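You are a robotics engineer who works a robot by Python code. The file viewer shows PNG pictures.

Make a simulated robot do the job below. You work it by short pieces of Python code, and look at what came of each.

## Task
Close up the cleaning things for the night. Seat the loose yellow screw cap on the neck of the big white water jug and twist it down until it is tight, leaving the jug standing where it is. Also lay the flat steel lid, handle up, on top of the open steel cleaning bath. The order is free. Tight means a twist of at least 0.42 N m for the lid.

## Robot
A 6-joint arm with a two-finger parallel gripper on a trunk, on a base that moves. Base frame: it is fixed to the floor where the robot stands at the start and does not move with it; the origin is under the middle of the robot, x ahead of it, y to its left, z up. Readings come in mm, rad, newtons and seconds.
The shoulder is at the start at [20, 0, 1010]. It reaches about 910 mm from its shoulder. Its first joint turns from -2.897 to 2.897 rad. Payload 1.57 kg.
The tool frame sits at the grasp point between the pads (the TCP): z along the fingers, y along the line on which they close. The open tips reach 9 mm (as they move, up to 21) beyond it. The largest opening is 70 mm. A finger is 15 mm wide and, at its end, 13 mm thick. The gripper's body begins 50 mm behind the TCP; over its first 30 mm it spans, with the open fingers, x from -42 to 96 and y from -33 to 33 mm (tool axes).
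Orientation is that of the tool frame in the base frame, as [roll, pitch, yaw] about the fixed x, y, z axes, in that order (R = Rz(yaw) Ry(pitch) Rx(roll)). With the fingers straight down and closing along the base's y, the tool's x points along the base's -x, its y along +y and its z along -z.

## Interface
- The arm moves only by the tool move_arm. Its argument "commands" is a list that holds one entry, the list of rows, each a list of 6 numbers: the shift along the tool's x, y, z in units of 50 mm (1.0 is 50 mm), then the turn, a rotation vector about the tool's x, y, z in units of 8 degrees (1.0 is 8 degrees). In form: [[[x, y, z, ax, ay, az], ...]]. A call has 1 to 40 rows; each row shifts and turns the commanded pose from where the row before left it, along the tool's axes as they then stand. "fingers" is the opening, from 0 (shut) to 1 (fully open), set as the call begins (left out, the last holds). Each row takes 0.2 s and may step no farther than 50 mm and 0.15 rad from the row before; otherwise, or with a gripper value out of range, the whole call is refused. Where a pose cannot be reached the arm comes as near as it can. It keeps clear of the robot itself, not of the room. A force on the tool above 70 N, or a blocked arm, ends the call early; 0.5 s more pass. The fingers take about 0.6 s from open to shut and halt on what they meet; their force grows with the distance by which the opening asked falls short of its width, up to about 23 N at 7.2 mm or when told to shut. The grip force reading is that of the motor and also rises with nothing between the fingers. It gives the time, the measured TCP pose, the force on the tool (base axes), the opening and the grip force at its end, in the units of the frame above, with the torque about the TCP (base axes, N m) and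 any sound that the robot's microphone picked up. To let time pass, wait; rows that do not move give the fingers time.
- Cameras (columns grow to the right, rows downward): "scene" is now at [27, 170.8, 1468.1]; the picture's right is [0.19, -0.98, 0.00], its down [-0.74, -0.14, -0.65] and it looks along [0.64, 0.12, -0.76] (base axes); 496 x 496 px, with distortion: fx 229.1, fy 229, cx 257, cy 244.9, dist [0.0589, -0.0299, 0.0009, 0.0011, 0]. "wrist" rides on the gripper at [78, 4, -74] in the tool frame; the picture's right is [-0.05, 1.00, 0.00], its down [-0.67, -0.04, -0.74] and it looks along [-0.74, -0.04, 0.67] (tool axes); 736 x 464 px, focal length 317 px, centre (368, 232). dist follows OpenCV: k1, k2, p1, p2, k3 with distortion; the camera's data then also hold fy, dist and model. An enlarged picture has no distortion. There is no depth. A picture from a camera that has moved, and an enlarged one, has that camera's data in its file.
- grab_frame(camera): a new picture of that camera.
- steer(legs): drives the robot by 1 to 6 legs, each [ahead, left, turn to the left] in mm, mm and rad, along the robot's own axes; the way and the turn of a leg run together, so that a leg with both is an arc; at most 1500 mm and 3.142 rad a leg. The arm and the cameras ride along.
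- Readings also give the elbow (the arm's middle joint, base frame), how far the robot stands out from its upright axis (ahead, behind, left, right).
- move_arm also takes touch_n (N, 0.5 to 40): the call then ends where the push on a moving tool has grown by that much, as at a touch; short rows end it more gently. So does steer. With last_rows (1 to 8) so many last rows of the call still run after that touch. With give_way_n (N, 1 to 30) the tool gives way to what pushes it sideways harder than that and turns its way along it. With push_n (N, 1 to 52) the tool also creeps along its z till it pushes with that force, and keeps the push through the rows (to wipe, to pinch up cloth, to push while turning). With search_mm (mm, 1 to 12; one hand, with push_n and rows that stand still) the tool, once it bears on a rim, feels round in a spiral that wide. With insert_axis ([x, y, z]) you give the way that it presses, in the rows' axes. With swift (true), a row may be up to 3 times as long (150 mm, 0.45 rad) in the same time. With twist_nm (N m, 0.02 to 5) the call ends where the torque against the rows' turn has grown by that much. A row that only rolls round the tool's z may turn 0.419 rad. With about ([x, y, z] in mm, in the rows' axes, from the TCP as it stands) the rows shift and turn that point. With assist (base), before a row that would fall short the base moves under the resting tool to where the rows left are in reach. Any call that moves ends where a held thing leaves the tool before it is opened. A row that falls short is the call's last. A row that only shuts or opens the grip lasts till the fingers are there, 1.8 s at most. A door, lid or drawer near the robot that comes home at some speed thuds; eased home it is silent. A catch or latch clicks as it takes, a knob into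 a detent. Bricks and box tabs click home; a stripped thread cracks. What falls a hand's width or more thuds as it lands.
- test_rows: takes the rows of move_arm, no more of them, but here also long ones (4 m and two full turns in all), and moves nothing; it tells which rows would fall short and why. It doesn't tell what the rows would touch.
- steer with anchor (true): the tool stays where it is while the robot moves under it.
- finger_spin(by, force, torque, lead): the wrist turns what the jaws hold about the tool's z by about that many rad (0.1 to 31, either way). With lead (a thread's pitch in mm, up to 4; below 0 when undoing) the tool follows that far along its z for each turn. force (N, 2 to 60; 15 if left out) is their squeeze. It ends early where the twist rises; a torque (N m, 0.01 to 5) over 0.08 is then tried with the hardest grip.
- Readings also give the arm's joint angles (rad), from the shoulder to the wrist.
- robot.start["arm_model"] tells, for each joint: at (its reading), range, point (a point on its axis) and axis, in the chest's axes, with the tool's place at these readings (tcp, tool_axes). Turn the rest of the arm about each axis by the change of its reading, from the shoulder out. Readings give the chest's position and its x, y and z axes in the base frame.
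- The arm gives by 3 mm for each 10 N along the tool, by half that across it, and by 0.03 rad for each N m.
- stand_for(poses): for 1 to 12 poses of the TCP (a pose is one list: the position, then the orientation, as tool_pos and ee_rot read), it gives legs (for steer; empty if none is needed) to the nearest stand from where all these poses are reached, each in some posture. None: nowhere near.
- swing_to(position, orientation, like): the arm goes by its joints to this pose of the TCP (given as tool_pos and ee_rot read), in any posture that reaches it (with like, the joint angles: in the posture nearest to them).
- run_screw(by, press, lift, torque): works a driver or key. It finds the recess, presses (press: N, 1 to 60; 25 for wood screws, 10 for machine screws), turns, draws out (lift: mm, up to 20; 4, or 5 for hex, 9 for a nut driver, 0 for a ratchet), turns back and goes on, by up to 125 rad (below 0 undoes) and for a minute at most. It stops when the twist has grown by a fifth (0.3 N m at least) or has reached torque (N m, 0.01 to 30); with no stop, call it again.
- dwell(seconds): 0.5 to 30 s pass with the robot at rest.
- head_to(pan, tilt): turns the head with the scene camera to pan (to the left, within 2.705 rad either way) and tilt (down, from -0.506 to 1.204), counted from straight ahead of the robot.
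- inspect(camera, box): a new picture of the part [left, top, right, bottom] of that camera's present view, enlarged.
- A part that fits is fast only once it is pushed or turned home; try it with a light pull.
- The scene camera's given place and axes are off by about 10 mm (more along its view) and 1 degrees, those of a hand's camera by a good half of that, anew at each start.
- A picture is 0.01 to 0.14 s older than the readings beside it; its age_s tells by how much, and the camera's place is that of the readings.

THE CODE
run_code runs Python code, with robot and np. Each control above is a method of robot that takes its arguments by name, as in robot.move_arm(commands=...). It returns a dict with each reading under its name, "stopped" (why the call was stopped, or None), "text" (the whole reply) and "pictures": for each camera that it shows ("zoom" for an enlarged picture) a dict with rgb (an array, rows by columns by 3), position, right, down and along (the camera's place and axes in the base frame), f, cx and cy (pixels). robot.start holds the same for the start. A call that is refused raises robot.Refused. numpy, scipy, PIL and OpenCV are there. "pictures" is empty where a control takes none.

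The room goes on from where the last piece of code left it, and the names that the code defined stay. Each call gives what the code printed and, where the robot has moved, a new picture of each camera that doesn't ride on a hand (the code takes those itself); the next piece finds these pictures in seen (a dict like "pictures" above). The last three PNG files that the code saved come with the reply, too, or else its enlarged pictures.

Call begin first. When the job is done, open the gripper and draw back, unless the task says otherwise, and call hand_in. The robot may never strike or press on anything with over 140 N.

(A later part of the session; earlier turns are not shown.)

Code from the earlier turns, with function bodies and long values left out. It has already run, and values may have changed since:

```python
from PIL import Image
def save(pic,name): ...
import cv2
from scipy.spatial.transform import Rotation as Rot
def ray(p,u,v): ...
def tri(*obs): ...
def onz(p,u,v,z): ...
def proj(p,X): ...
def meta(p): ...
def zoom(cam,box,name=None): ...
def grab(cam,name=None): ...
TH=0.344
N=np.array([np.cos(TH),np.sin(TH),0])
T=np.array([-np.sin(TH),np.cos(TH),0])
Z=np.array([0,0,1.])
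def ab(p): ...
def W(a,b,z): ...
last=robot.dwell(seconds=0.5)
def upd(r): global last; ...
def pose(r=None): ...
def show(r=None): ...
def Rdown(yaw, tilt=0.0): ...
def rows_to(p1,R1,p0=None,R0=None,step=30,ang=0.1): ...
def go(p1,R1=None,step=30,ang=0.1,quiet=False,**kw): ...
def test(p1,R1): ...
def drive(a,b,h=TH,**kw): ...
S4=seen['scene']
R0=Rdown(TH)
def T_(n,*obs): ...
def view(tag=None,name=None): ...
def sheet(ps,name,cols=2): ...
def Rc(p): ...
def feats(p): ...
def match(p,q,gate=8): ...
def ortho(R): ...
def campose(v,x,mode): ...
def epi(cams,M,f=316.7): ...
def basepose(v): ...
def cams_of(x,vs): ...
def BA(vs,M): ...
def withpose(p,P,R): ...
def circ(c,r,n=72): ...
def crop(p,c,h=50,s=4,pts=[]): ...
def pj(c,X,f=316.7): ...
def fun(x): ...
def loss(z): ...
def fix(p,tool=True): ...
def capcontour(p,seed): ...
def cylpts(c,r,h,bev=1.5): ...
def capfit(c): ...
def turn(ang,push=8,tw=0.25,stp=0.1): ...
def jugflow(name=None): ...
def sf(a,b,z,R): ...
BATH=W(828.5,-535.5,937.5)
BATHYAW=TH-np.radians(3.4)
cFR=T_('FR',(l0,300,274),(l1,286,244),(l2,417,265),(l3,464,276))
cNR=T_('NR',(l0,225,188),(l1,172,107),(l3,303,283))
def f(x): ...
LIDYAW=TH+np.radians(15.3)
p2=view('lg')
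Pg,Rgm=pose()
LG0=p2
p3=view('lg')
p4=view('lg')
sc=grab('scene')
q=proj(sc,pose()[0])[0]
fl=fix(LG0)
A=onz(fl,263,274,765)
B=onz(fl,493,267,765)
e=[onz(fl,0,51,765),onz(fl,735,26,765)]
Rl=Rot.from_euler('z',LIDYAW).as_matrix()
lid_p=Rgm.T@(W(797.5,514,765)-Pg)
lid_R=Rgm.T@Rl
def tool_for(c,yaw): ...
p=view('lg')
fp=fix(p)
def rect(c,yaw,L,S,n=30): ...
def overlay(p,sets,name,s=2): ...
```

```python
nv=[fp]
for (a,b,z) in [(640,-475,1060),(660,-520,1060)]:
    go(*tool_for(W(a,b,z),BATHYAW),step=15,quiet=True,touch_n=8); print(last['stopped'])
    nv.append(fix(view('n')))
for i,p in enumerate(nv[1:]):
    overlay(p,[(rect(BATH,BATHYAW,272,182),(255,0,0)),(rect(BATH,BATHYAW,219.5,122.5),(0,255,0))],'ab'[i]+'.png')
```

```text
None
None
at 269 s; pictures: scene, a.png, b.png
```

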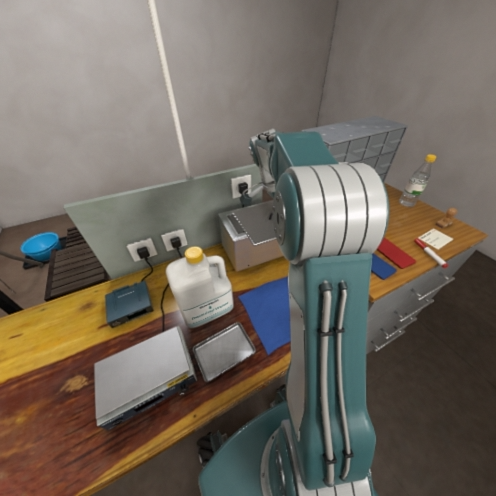

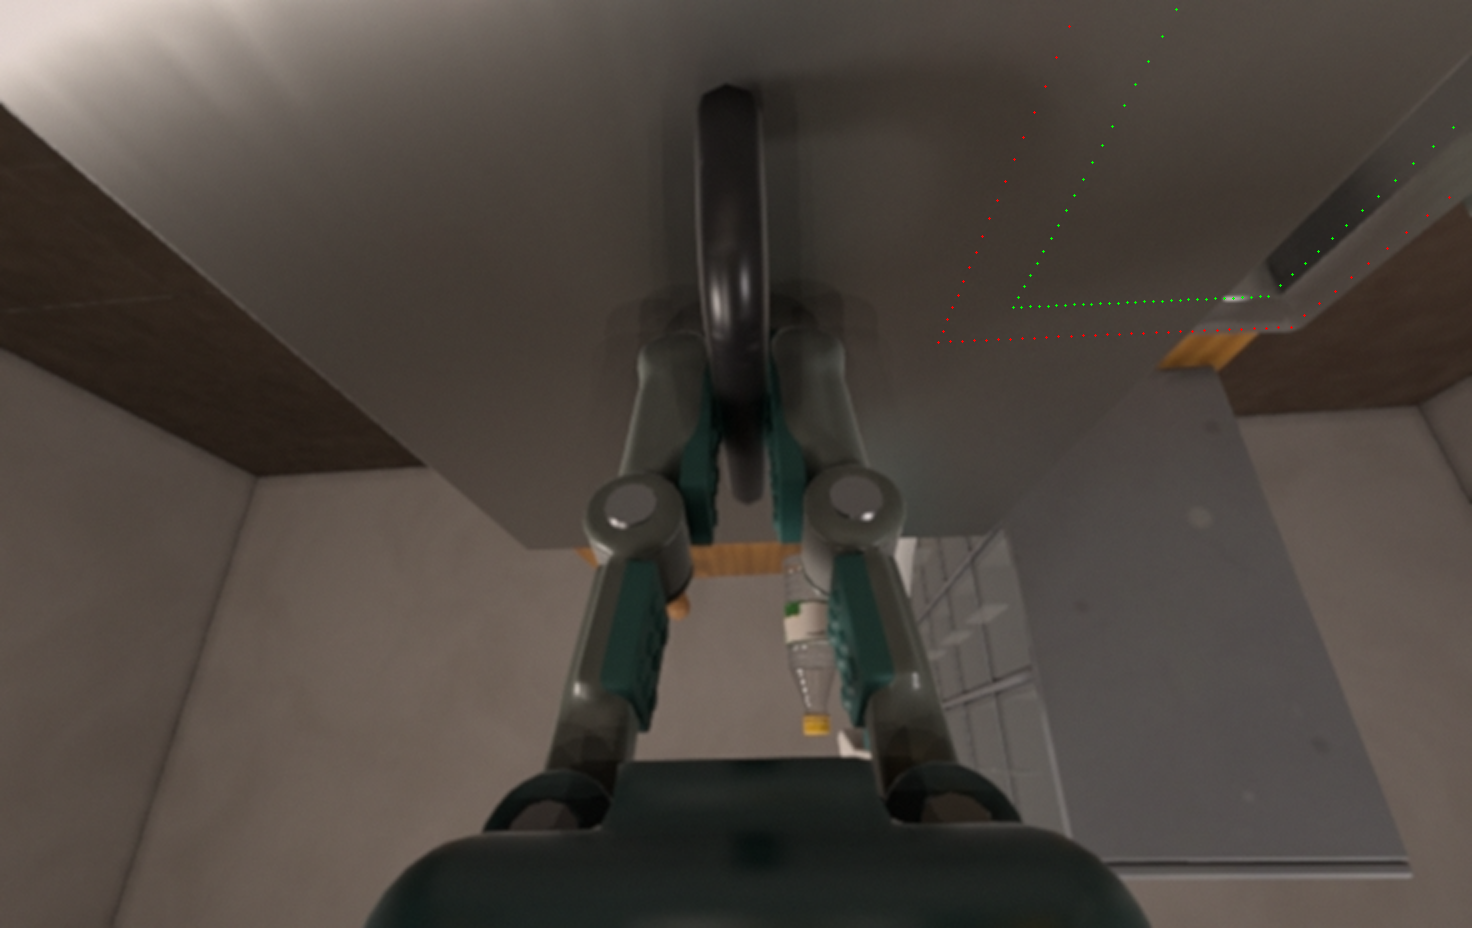

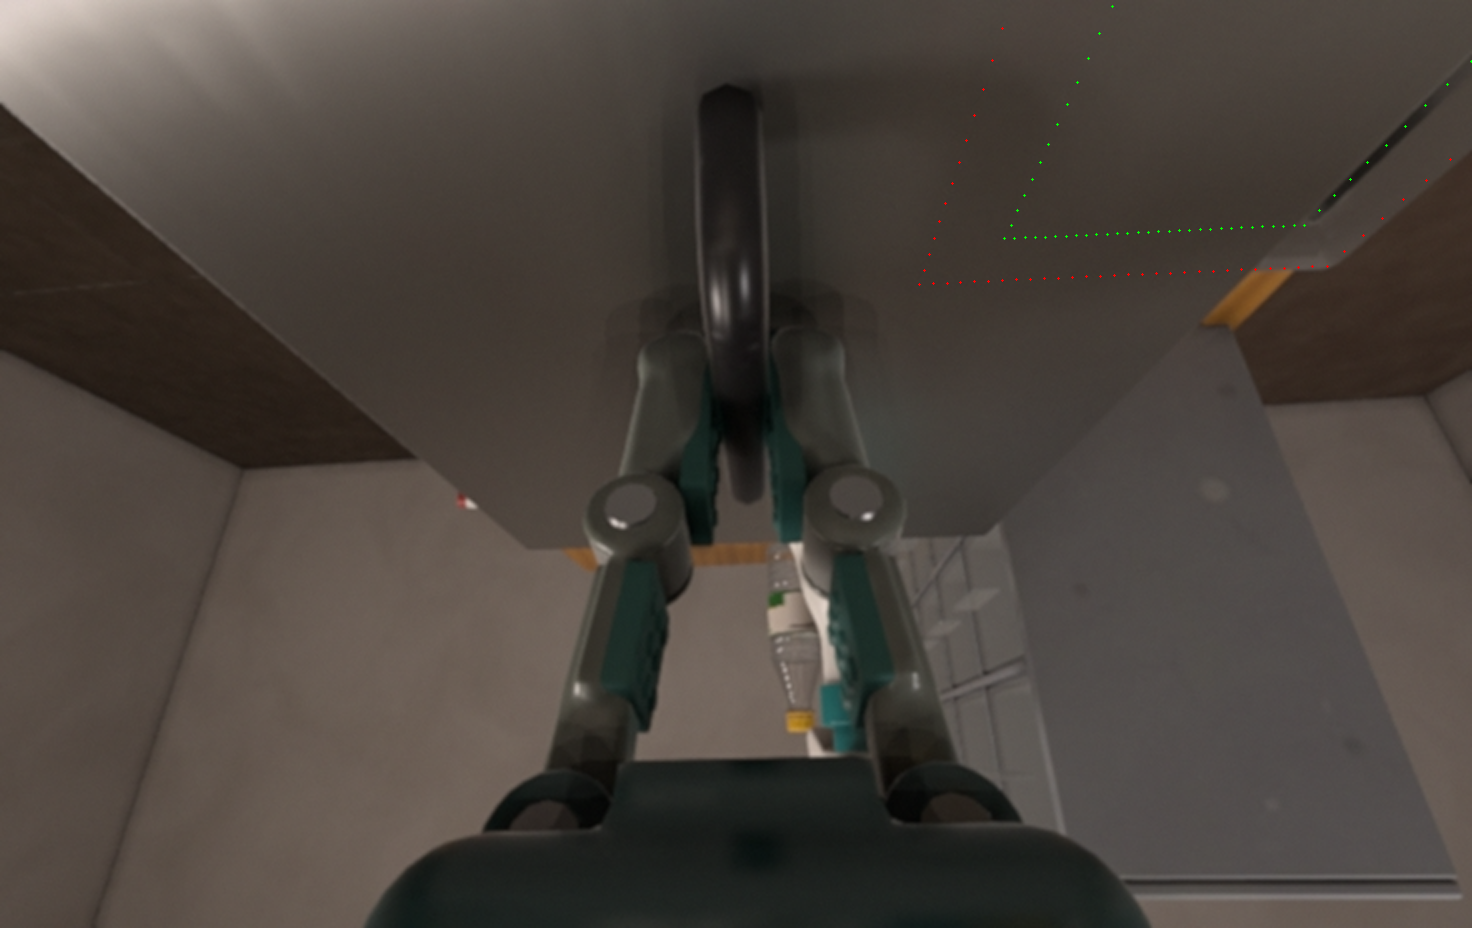

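```python
BATH=W(831.5,-536,937.5)
go(*tool_for(W(630,-525,1000),BATHYAW),step=15,quiet=True)
go(*tool_for(W(630,-525,967),BATHYAW),step=10)
r=go(*tool_for(W(780,-533,967),BATHYAW),step=8,touch_n=6)
if not r['stopped']:
    r=go(*tool_for(BATH+Z*28,BATHYAW),step=5,touch_n=6)
p=fix(view('n')); show()
overlay(p,[(rect(BATH,BATHYAW,272,180),(255,0,0))],'a.png',s=1)
sc=grab('scene'); q=proj(sc,BATH)[0]; zoom('scene',[q[0]-50,q[1]-50,q[0]+50,q[1]+50],'b.png');
```

```text
t 271.5 stop None | pos [769.4, -281.3, 993.4] ab [ 629.5 -524.3  993.4] rot [3.141, 0.295, 1.86] F [-0.2, -0.4, -1.0] Tq [0.01, -0.01, -0.04] gap 7.8 grip 22.5 
   q [0.389, 0.391, 0.0, 1.719, -0.34, 0.958, 1.422] base [235.5, -209.5, 0.341]
   err [-0.5  0.7  0.5] [-0.001  0.001  0.   ]
t 278.0 stop None | pos [913.7, -237.4, 993.0] ab [ 780.1 -531.6  993. ] rot [3.141, 0.295, 1.86] F [-0.1, 0.9, -2.3] Tq [0.01, 0.01, -0.04] gap 7.8 grip 23.3 
   q [0.312, 0.805, 0.0, 1.026, -0.298, 1.246, 1.4] base [235.5, -209.5, 0.341]
   err [-0.8 -0.1  0.9] [-0.001  0.001  0.   ]
t 280.6 stop None | pos [961.5, -223.4, 992.0] ab [ 829.8 -534.6  992. ] rot [-3.136, 0.299, 1.861] F [-0.4, 0.1, -1.6] Tq [0.0, -0.02, -0.01] gap 7.8 grip 23.0 
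   q [0.291, 1.045, 0.0, 0.579, -0.295, 1.452, 1.36] base [235.5, -209.5, 0.341]
   err [0.8 0.4 0.4] [ 0.004 -0.004  0.001]
t 282.3 stop None | pos [961.5, -223.4, 991.9] ab [ 829.8 -534.6  991.9] rot [-3.136, 0.299, 1.861] F [-1.0, -0.3, -2.2] Tq [0.0, 0.01, 0.01] gap 7.8 grip 23.1 
   q [0.291, 1.045, 0.0, 0.579, -0.295, 1.452, 1.36] base [235.5, -209.5, 0.341]
at 282 s; pictures: scene, a.png, b.png
```

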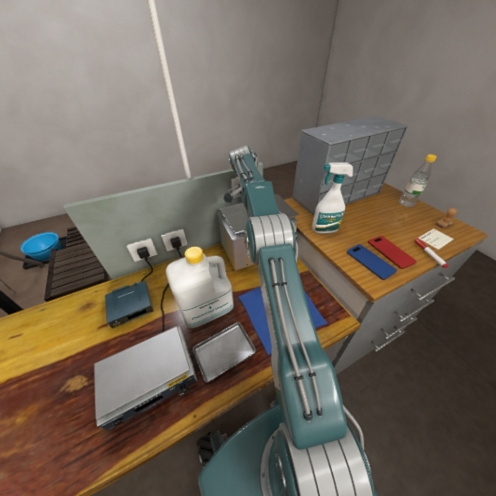

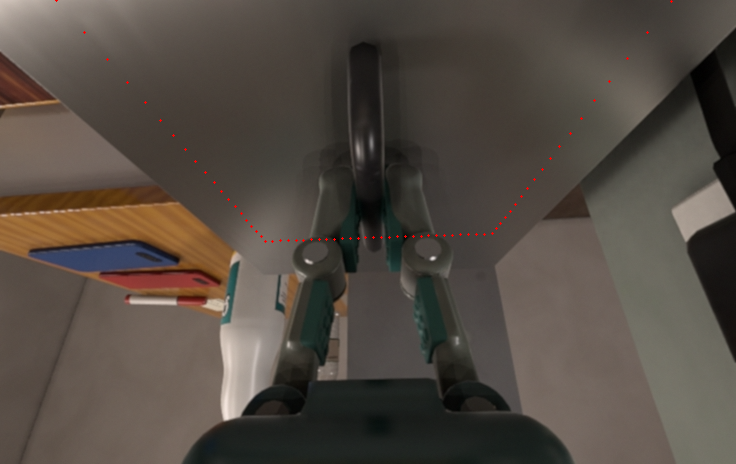

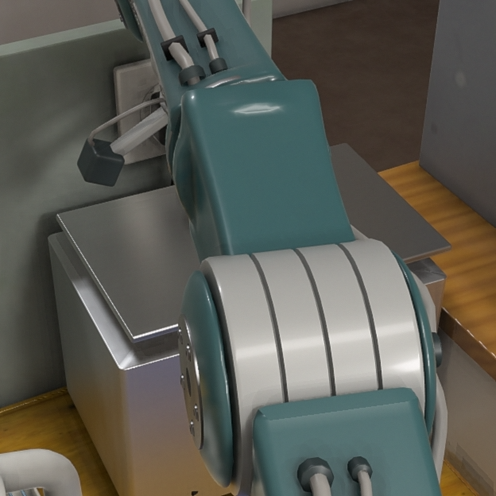

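```python
r=go(*tool_for(BATH+Z*14,BATHYAW),step=3,touch_n=5)
if not r['stopped']:
    r=go(*tool_for(BATH-Z*4,BATHYAW),step=1.2,touch_n=4)
r=upd(robot.dwell(seconds=1)); show(r); print(r.get('mean force'))
p=fix(view('n'))
overlay(p,[(rect(BATH,BATHYAW,272,180),(255,0,0))],'a.png',s=1)
zoom('scene',[q[0]-50,q[1]-50,q[0]+50,q[1]+50],'b.png');
```

```text
t 283.6 stop None | pos [963.0, -223.6, 979.1] ab [ 831.2 -535.3  979.1] rot [-3.136, 0.299, 1.861] F [0.0, -0.5, -1.4] Tq [0.0, 0.0, 0.0] gap 7.8 grip 23.1 
   q [0.291, 1.056, 0.0, 0.595, -0.295, 1.426, 1.367] base [235.5, -209.5, 0.341]
   err [-0.7  0.6 -0.7] [ 0.004 -0.004  0.001]
t 285.7 stop stopped in row 8: the force on the tool changed by as much as was asked; the commanded pose now lies on the row's line, as far along as the tool got | pos [963.8, -222.5, 973.8] ab [ 832.3 -534.5  973.8] rot [-3.14, 0.294, 1.858] F [0.2, -0.3, -1.0] Tq [-0.03, 0.0, -0.01] gap 7.8 grip 22.5 
   q [0.293, 1.054, 0.0, 0.614, -0.288, 1.408, 1.372] base [235.5, -209.5, 0.341]
   err [ -1.5  -0.5 -13.4] [-0.002 -0.001  0.003]
t 286.7 stop None | pos [963.8, -222.5, 973.8] ab [ 832.3 -534.5  973.8] rot [-3.14, 0.294, 1.858] F [-1.1, -0.6, -0.3] Tq [0.01, -0.01, -0.04] gap 7.8 grip 22.7 
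   q [0.293, 1.054, 0.0, 0.616, -0.288, 1.408, 1.372] base [235.5, -209.5, 0.341]
[-0.27, -0.03, -1.02]
at 288 s; pictures: scene, a.png, b.png
```

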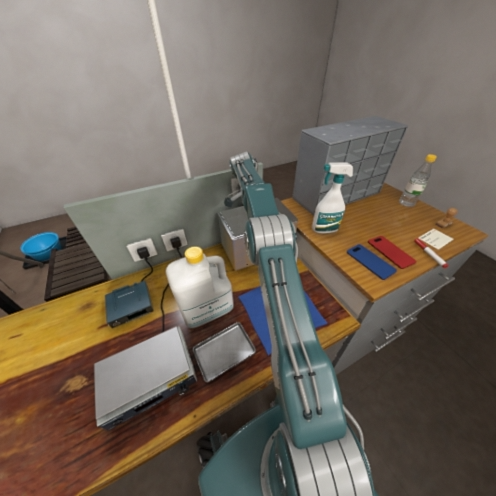

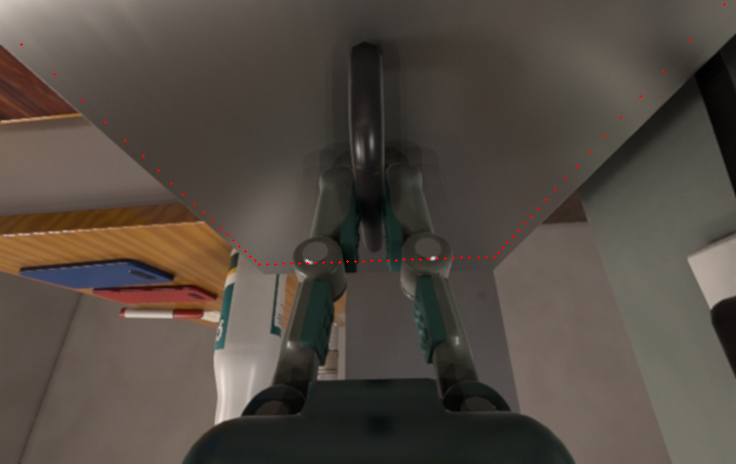

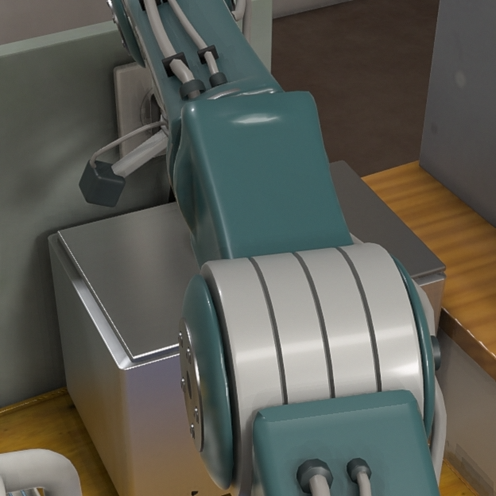

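```python
p_,R_=pose()
d=R_.T@(-Z*1.0)/50
r=upd(robot.move_arm(commands=[[[*map(float,d),0,0,0]]+[[0]*6]*3])); show(r); print(r.get('mean force'))
if r['mean force'][2]<-0.3:
    r=upd(robot.move_arm(commands=[[[*map(float,d),0,0,0]]+[[0]*6]*3])); show(r); print(r.get('mean force'))
r=upd(robot.move_arm(commands=[[[0]*6]*4],fingers=0.4)); show(r); print(r['text'].split('\n')[-1])
p_,R_=pose()
r=go(p_+Z*32+T*6,R_,step=5,touch_n=8)
p=view('n','a.png')
zoom('scene',[q[0]-50,q[1]-50,q[0]+50,q[1]+50],'b.png');
```

```text
t 288.6 stop None | pos [961.5, -221.9, 972.5] ab [ 830.3 -533.2  972.5] rot [-3.137, 0.291, 1.859] F [1.7, -0.6, 1.7] Tq [0.02, 0.04, -0.02] gap 7.8 grip 22.8 
   q [0.291, 1.051, 0.0, 0.623, -0.288, 1.403, 1.374] base [235.5, -209.5, 0.341]
[0.11, -0.65, 0.91]
t 290.0 stop None | pos [963.4, -222.7, 971.9] ab [ 831.9 -534.6  971.9] rot [3.136, 0.296, 1.856] F [0.3, 0.4, 1.0] Tq [-0.04, 0.01, 0.0] gap 27.4 grip 0.1 
   q [0.291, 1.04, 0.0, 0.644, -0.291, 1.386, 1.379] base [235.5, -209.5, 0.341]
head pan, tilt: [-0.499, 0.75]
t 291.8 stop None | pos [960.4, -217.6, 1003.9] ab [ 830.7 -528.8 1003.9] rot [3.136, 0.296, 1.857] F [-0.2, 0.1, 0.3] Tq [0.0, 0.01, -0.01] gap 27.4 grip 0.1 
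   q [0.284, 1.037, 0.0, 0.564, -0.288, 1.468, 1.361] base [235.5, -209.5, 0.341]
   err [1.  0.5 0. ] [ 0.    -0.    -0.001]
at 293 s; pictures: scene, a.png, b.png
```

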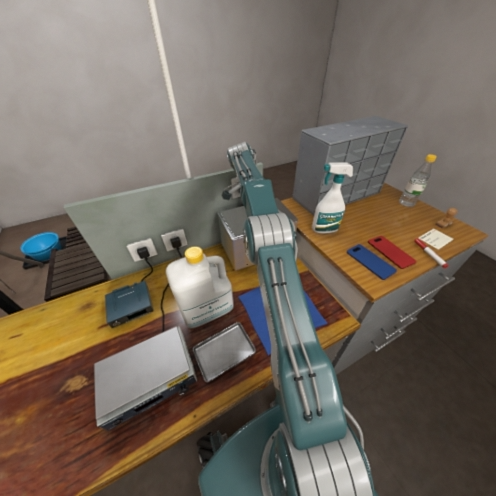

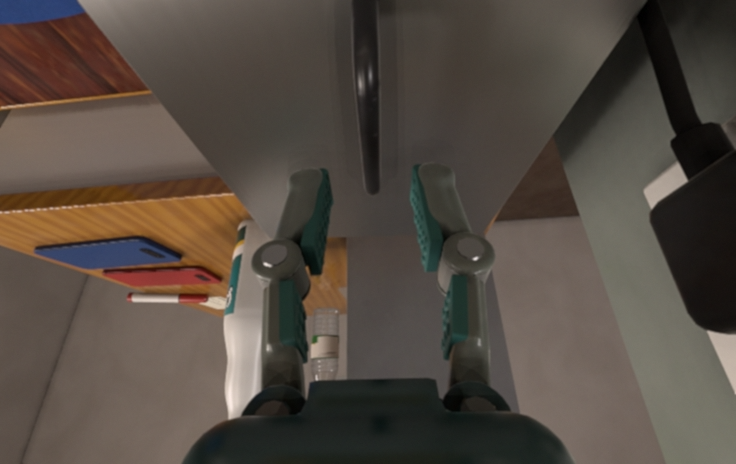

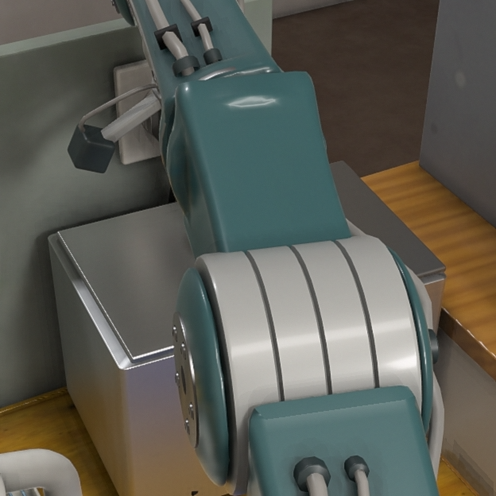

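```python
go(W(810,-525,1022),R_,step=6,touch_n=8,quiet=True); print(last['stopped'])
go(W(690,-500,1120),R_,step=15)
go(W(690,-525,1130),R0,ang=0.14,fingers=1.0)
p=fix(view('f','a.png'))
zoom('wrist',[180,60,560,280],'b.png')
go(W(600,-520,1000),Rdown(TH,0.3),step=20)
p2=fix(view('f','c.png'))
```

```text
None
t 297.0 stop None | pos [817.8, -238.8, 1119.4] ab [ 689.4 -500.6 1119.4] rot [-3.141, 0.294, 1.86] F [-0.1, 0.5, -0.2] Tq [-0.02, -0.03, 0.02] gap 27.4 grip 0.0 
   q [0.309, 0.438, 0.0, 1.286, -0.29, 1.351, 1.37] base [235.5, -209.5, 0.341]
   err [0.4 0.8 0.6] [-0.    -0.006 -0.002]
t 299.8 stop None | pos [827.0, -262.5, 1131.7] ab [ 690.  -526.  1131.7] rot [3.138, 0.003, -2.801] F [-1.3, -0.8, 0.1] Tq [-0.01, 0.0, -0.02] gap 69.5 grip 0.0 
   q [0.445, 0.527, 0.0, 1.094, 0.005, 1.518, -0.442] base [235.5, -209.5, 0.341]
   err [-0.4  1.  -1.7] [-0.004  0.002  0.003]
t 302.9 stop None | pos [740.7, -288.0, 1000.4] ab [ 600.2 -520.9 1000.4] rot [-3.14, 0.297, -2.799] F [0.9, 0.4, 0.4] Tq [-0.03, -0.02, 0.0] gap 69.5 grip 0.1 
   q [0.572, 0.248, 0.0, 1.911, 0.234, 0.742, -0.726] base [235.5, -209.5, 0.341]
   err [-0.5  0.8 -0.4] [ 0.002 -0.002  0.002]
at 304 s; pictures: scene, a.png, b.png, c.png
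```

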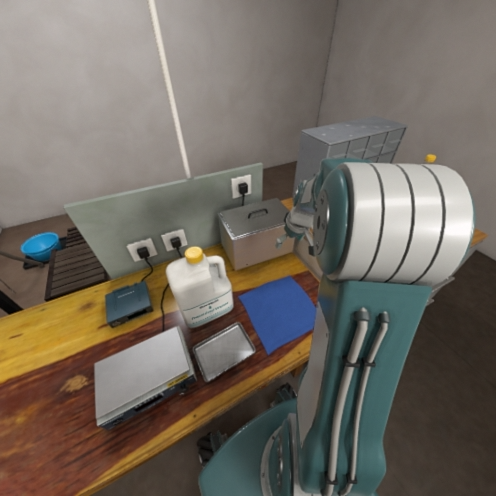

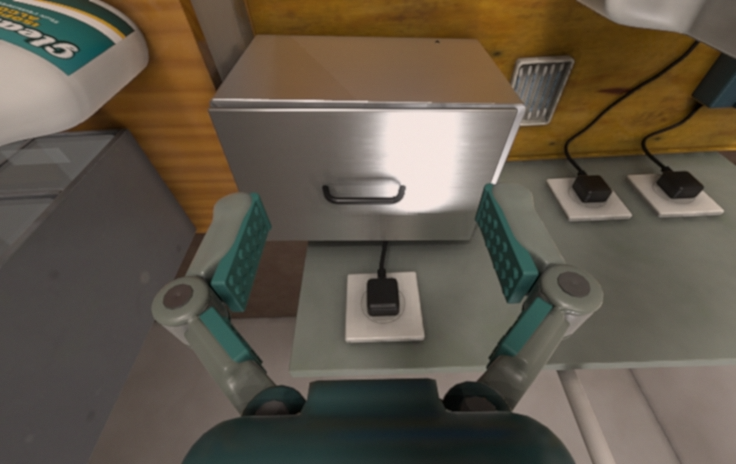

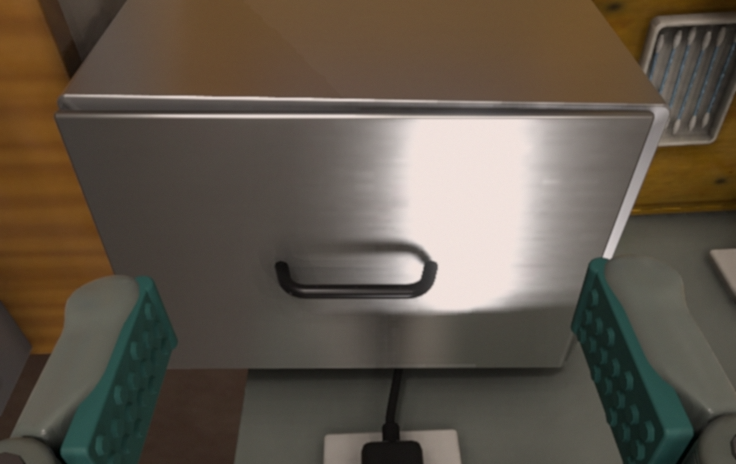

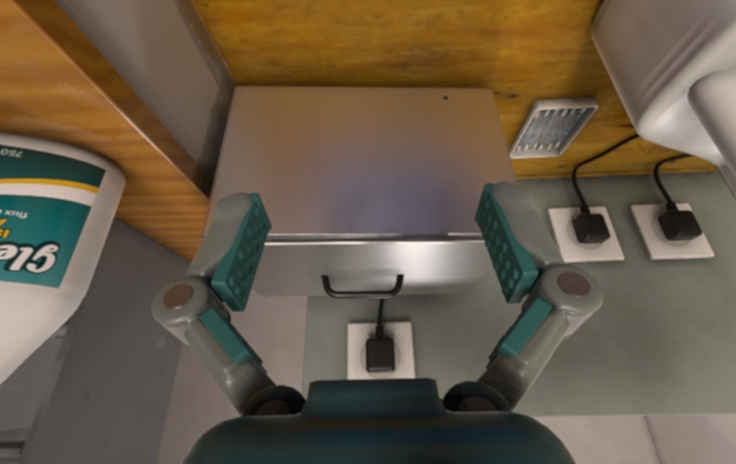

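```python
go(W(570,-520,950),Rdown(TH,0.55),step=15,touch_n=8)
p=fix(view('f')); q1=proj(p,BATH-N*90)[0]; zoom('wrist',[q1[0]-200,q1[1]-80,q1[0]+200,q1[1]+100],'a.png')
go(W(520,-480,1100),R0,step=20,quiet=True)
go(W(450,-420,1200),R0,quiet=True)
drive(30,-300)
robot.head_to(pan=-0.1,tilt=0.75)
robot.dwell(seconds=2)
SF=grab('scene')
zoom('scene',[215,170,385,340],'b.png')
Image.fromarray(np.hstack([S4['rgb'],SF['rgb']])).save('c.png')
show(upd(robot.dwell(seconds=0.5)))
```

```text
t 306.8 stop None | pos [710.9, -297.2, 951.0] ab [ 569.  -519.5  951. ] rot [-3.136, 0.552, -2.796] F [1.2, 0.4, -0.9] Tq [-0.04, -0.01, 0.01] gap 69.5 grip 0.1 
   q [0.674, 0.22, 0.0, 2.189, 0.887, 0.431, -1.438] base [235.5, -209.5, 0.341]
   err [ 1.1 -0.1 -1. ] [0.004 0.003 0.001]
t 313.6 stop None | pos [458.3, -304.8, 1200.1] ab [ 328.7 -441.5 1200.1] rot [3.14, -0.001, -2.794] F [0.0, 0.6, 0.6] Tq [0.01, -0.02, -0.02] gap 69.5 grip 0.1 
   q [0.471, -0.227, 0.0, 1.845, 0.003, 1.529, -0.475] base [129.9, -274.5, 0.343]
   base ab [  29.713 -302.227    0.   ] [360.0, 372.0, 332.0, 330.0]
t 317.3 stop None | pos [458.5, -307.1, 1200.1] ab [ 328.1 -443.7 1200.1] rot [3.139, -0.001, -2.794] F [0.1, -0.9, -0.1] Tq [-0.01, -0.01, -0.01] gap 69.5 grip 0.0 
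   q [0.471, -0.227, 0.0, 1.845, 0.003, 1.529, -0.475] base [130.0, -274.7, 0.343]
at 317 s; pictures: scene, a.png, b.png, c.png
```

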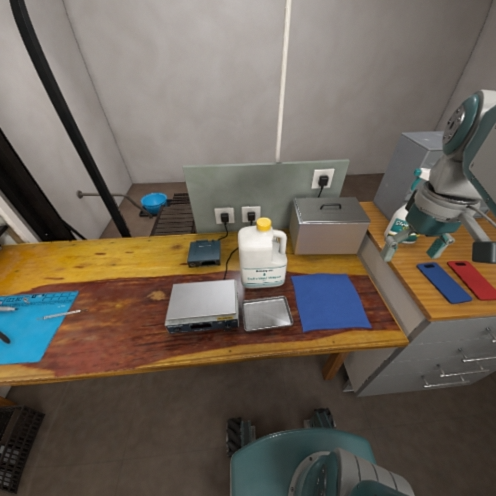

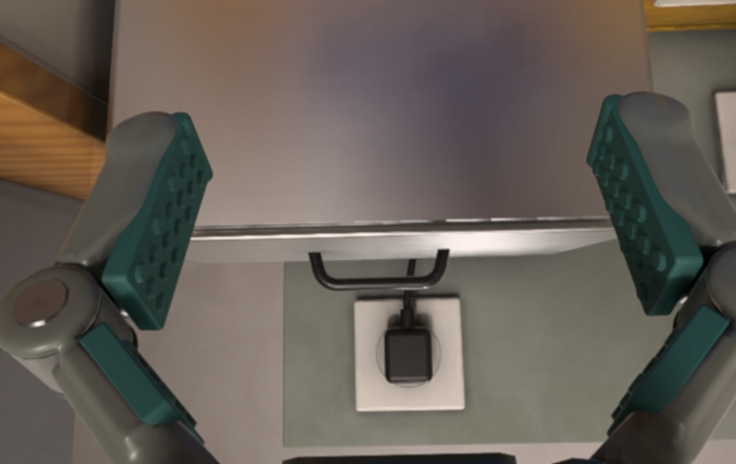

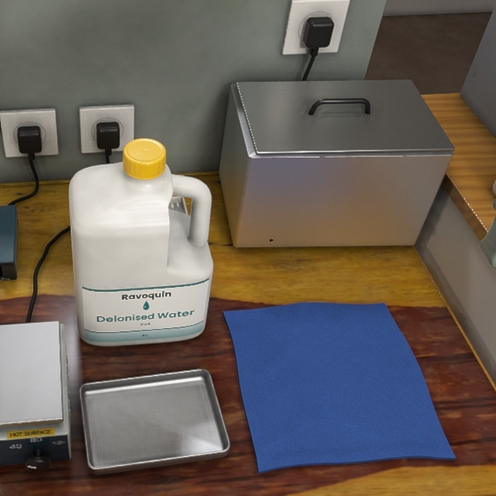

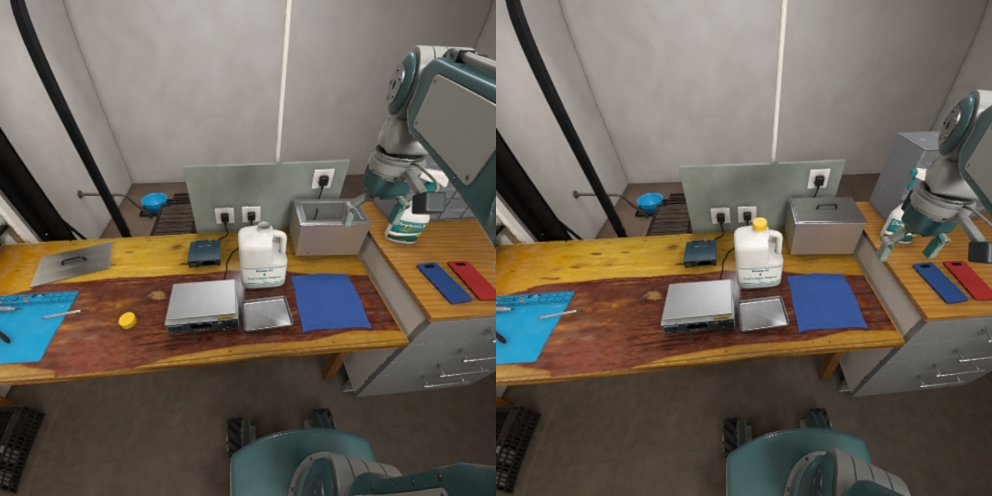

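Request:
hand_in()

```text
Handed in.
```

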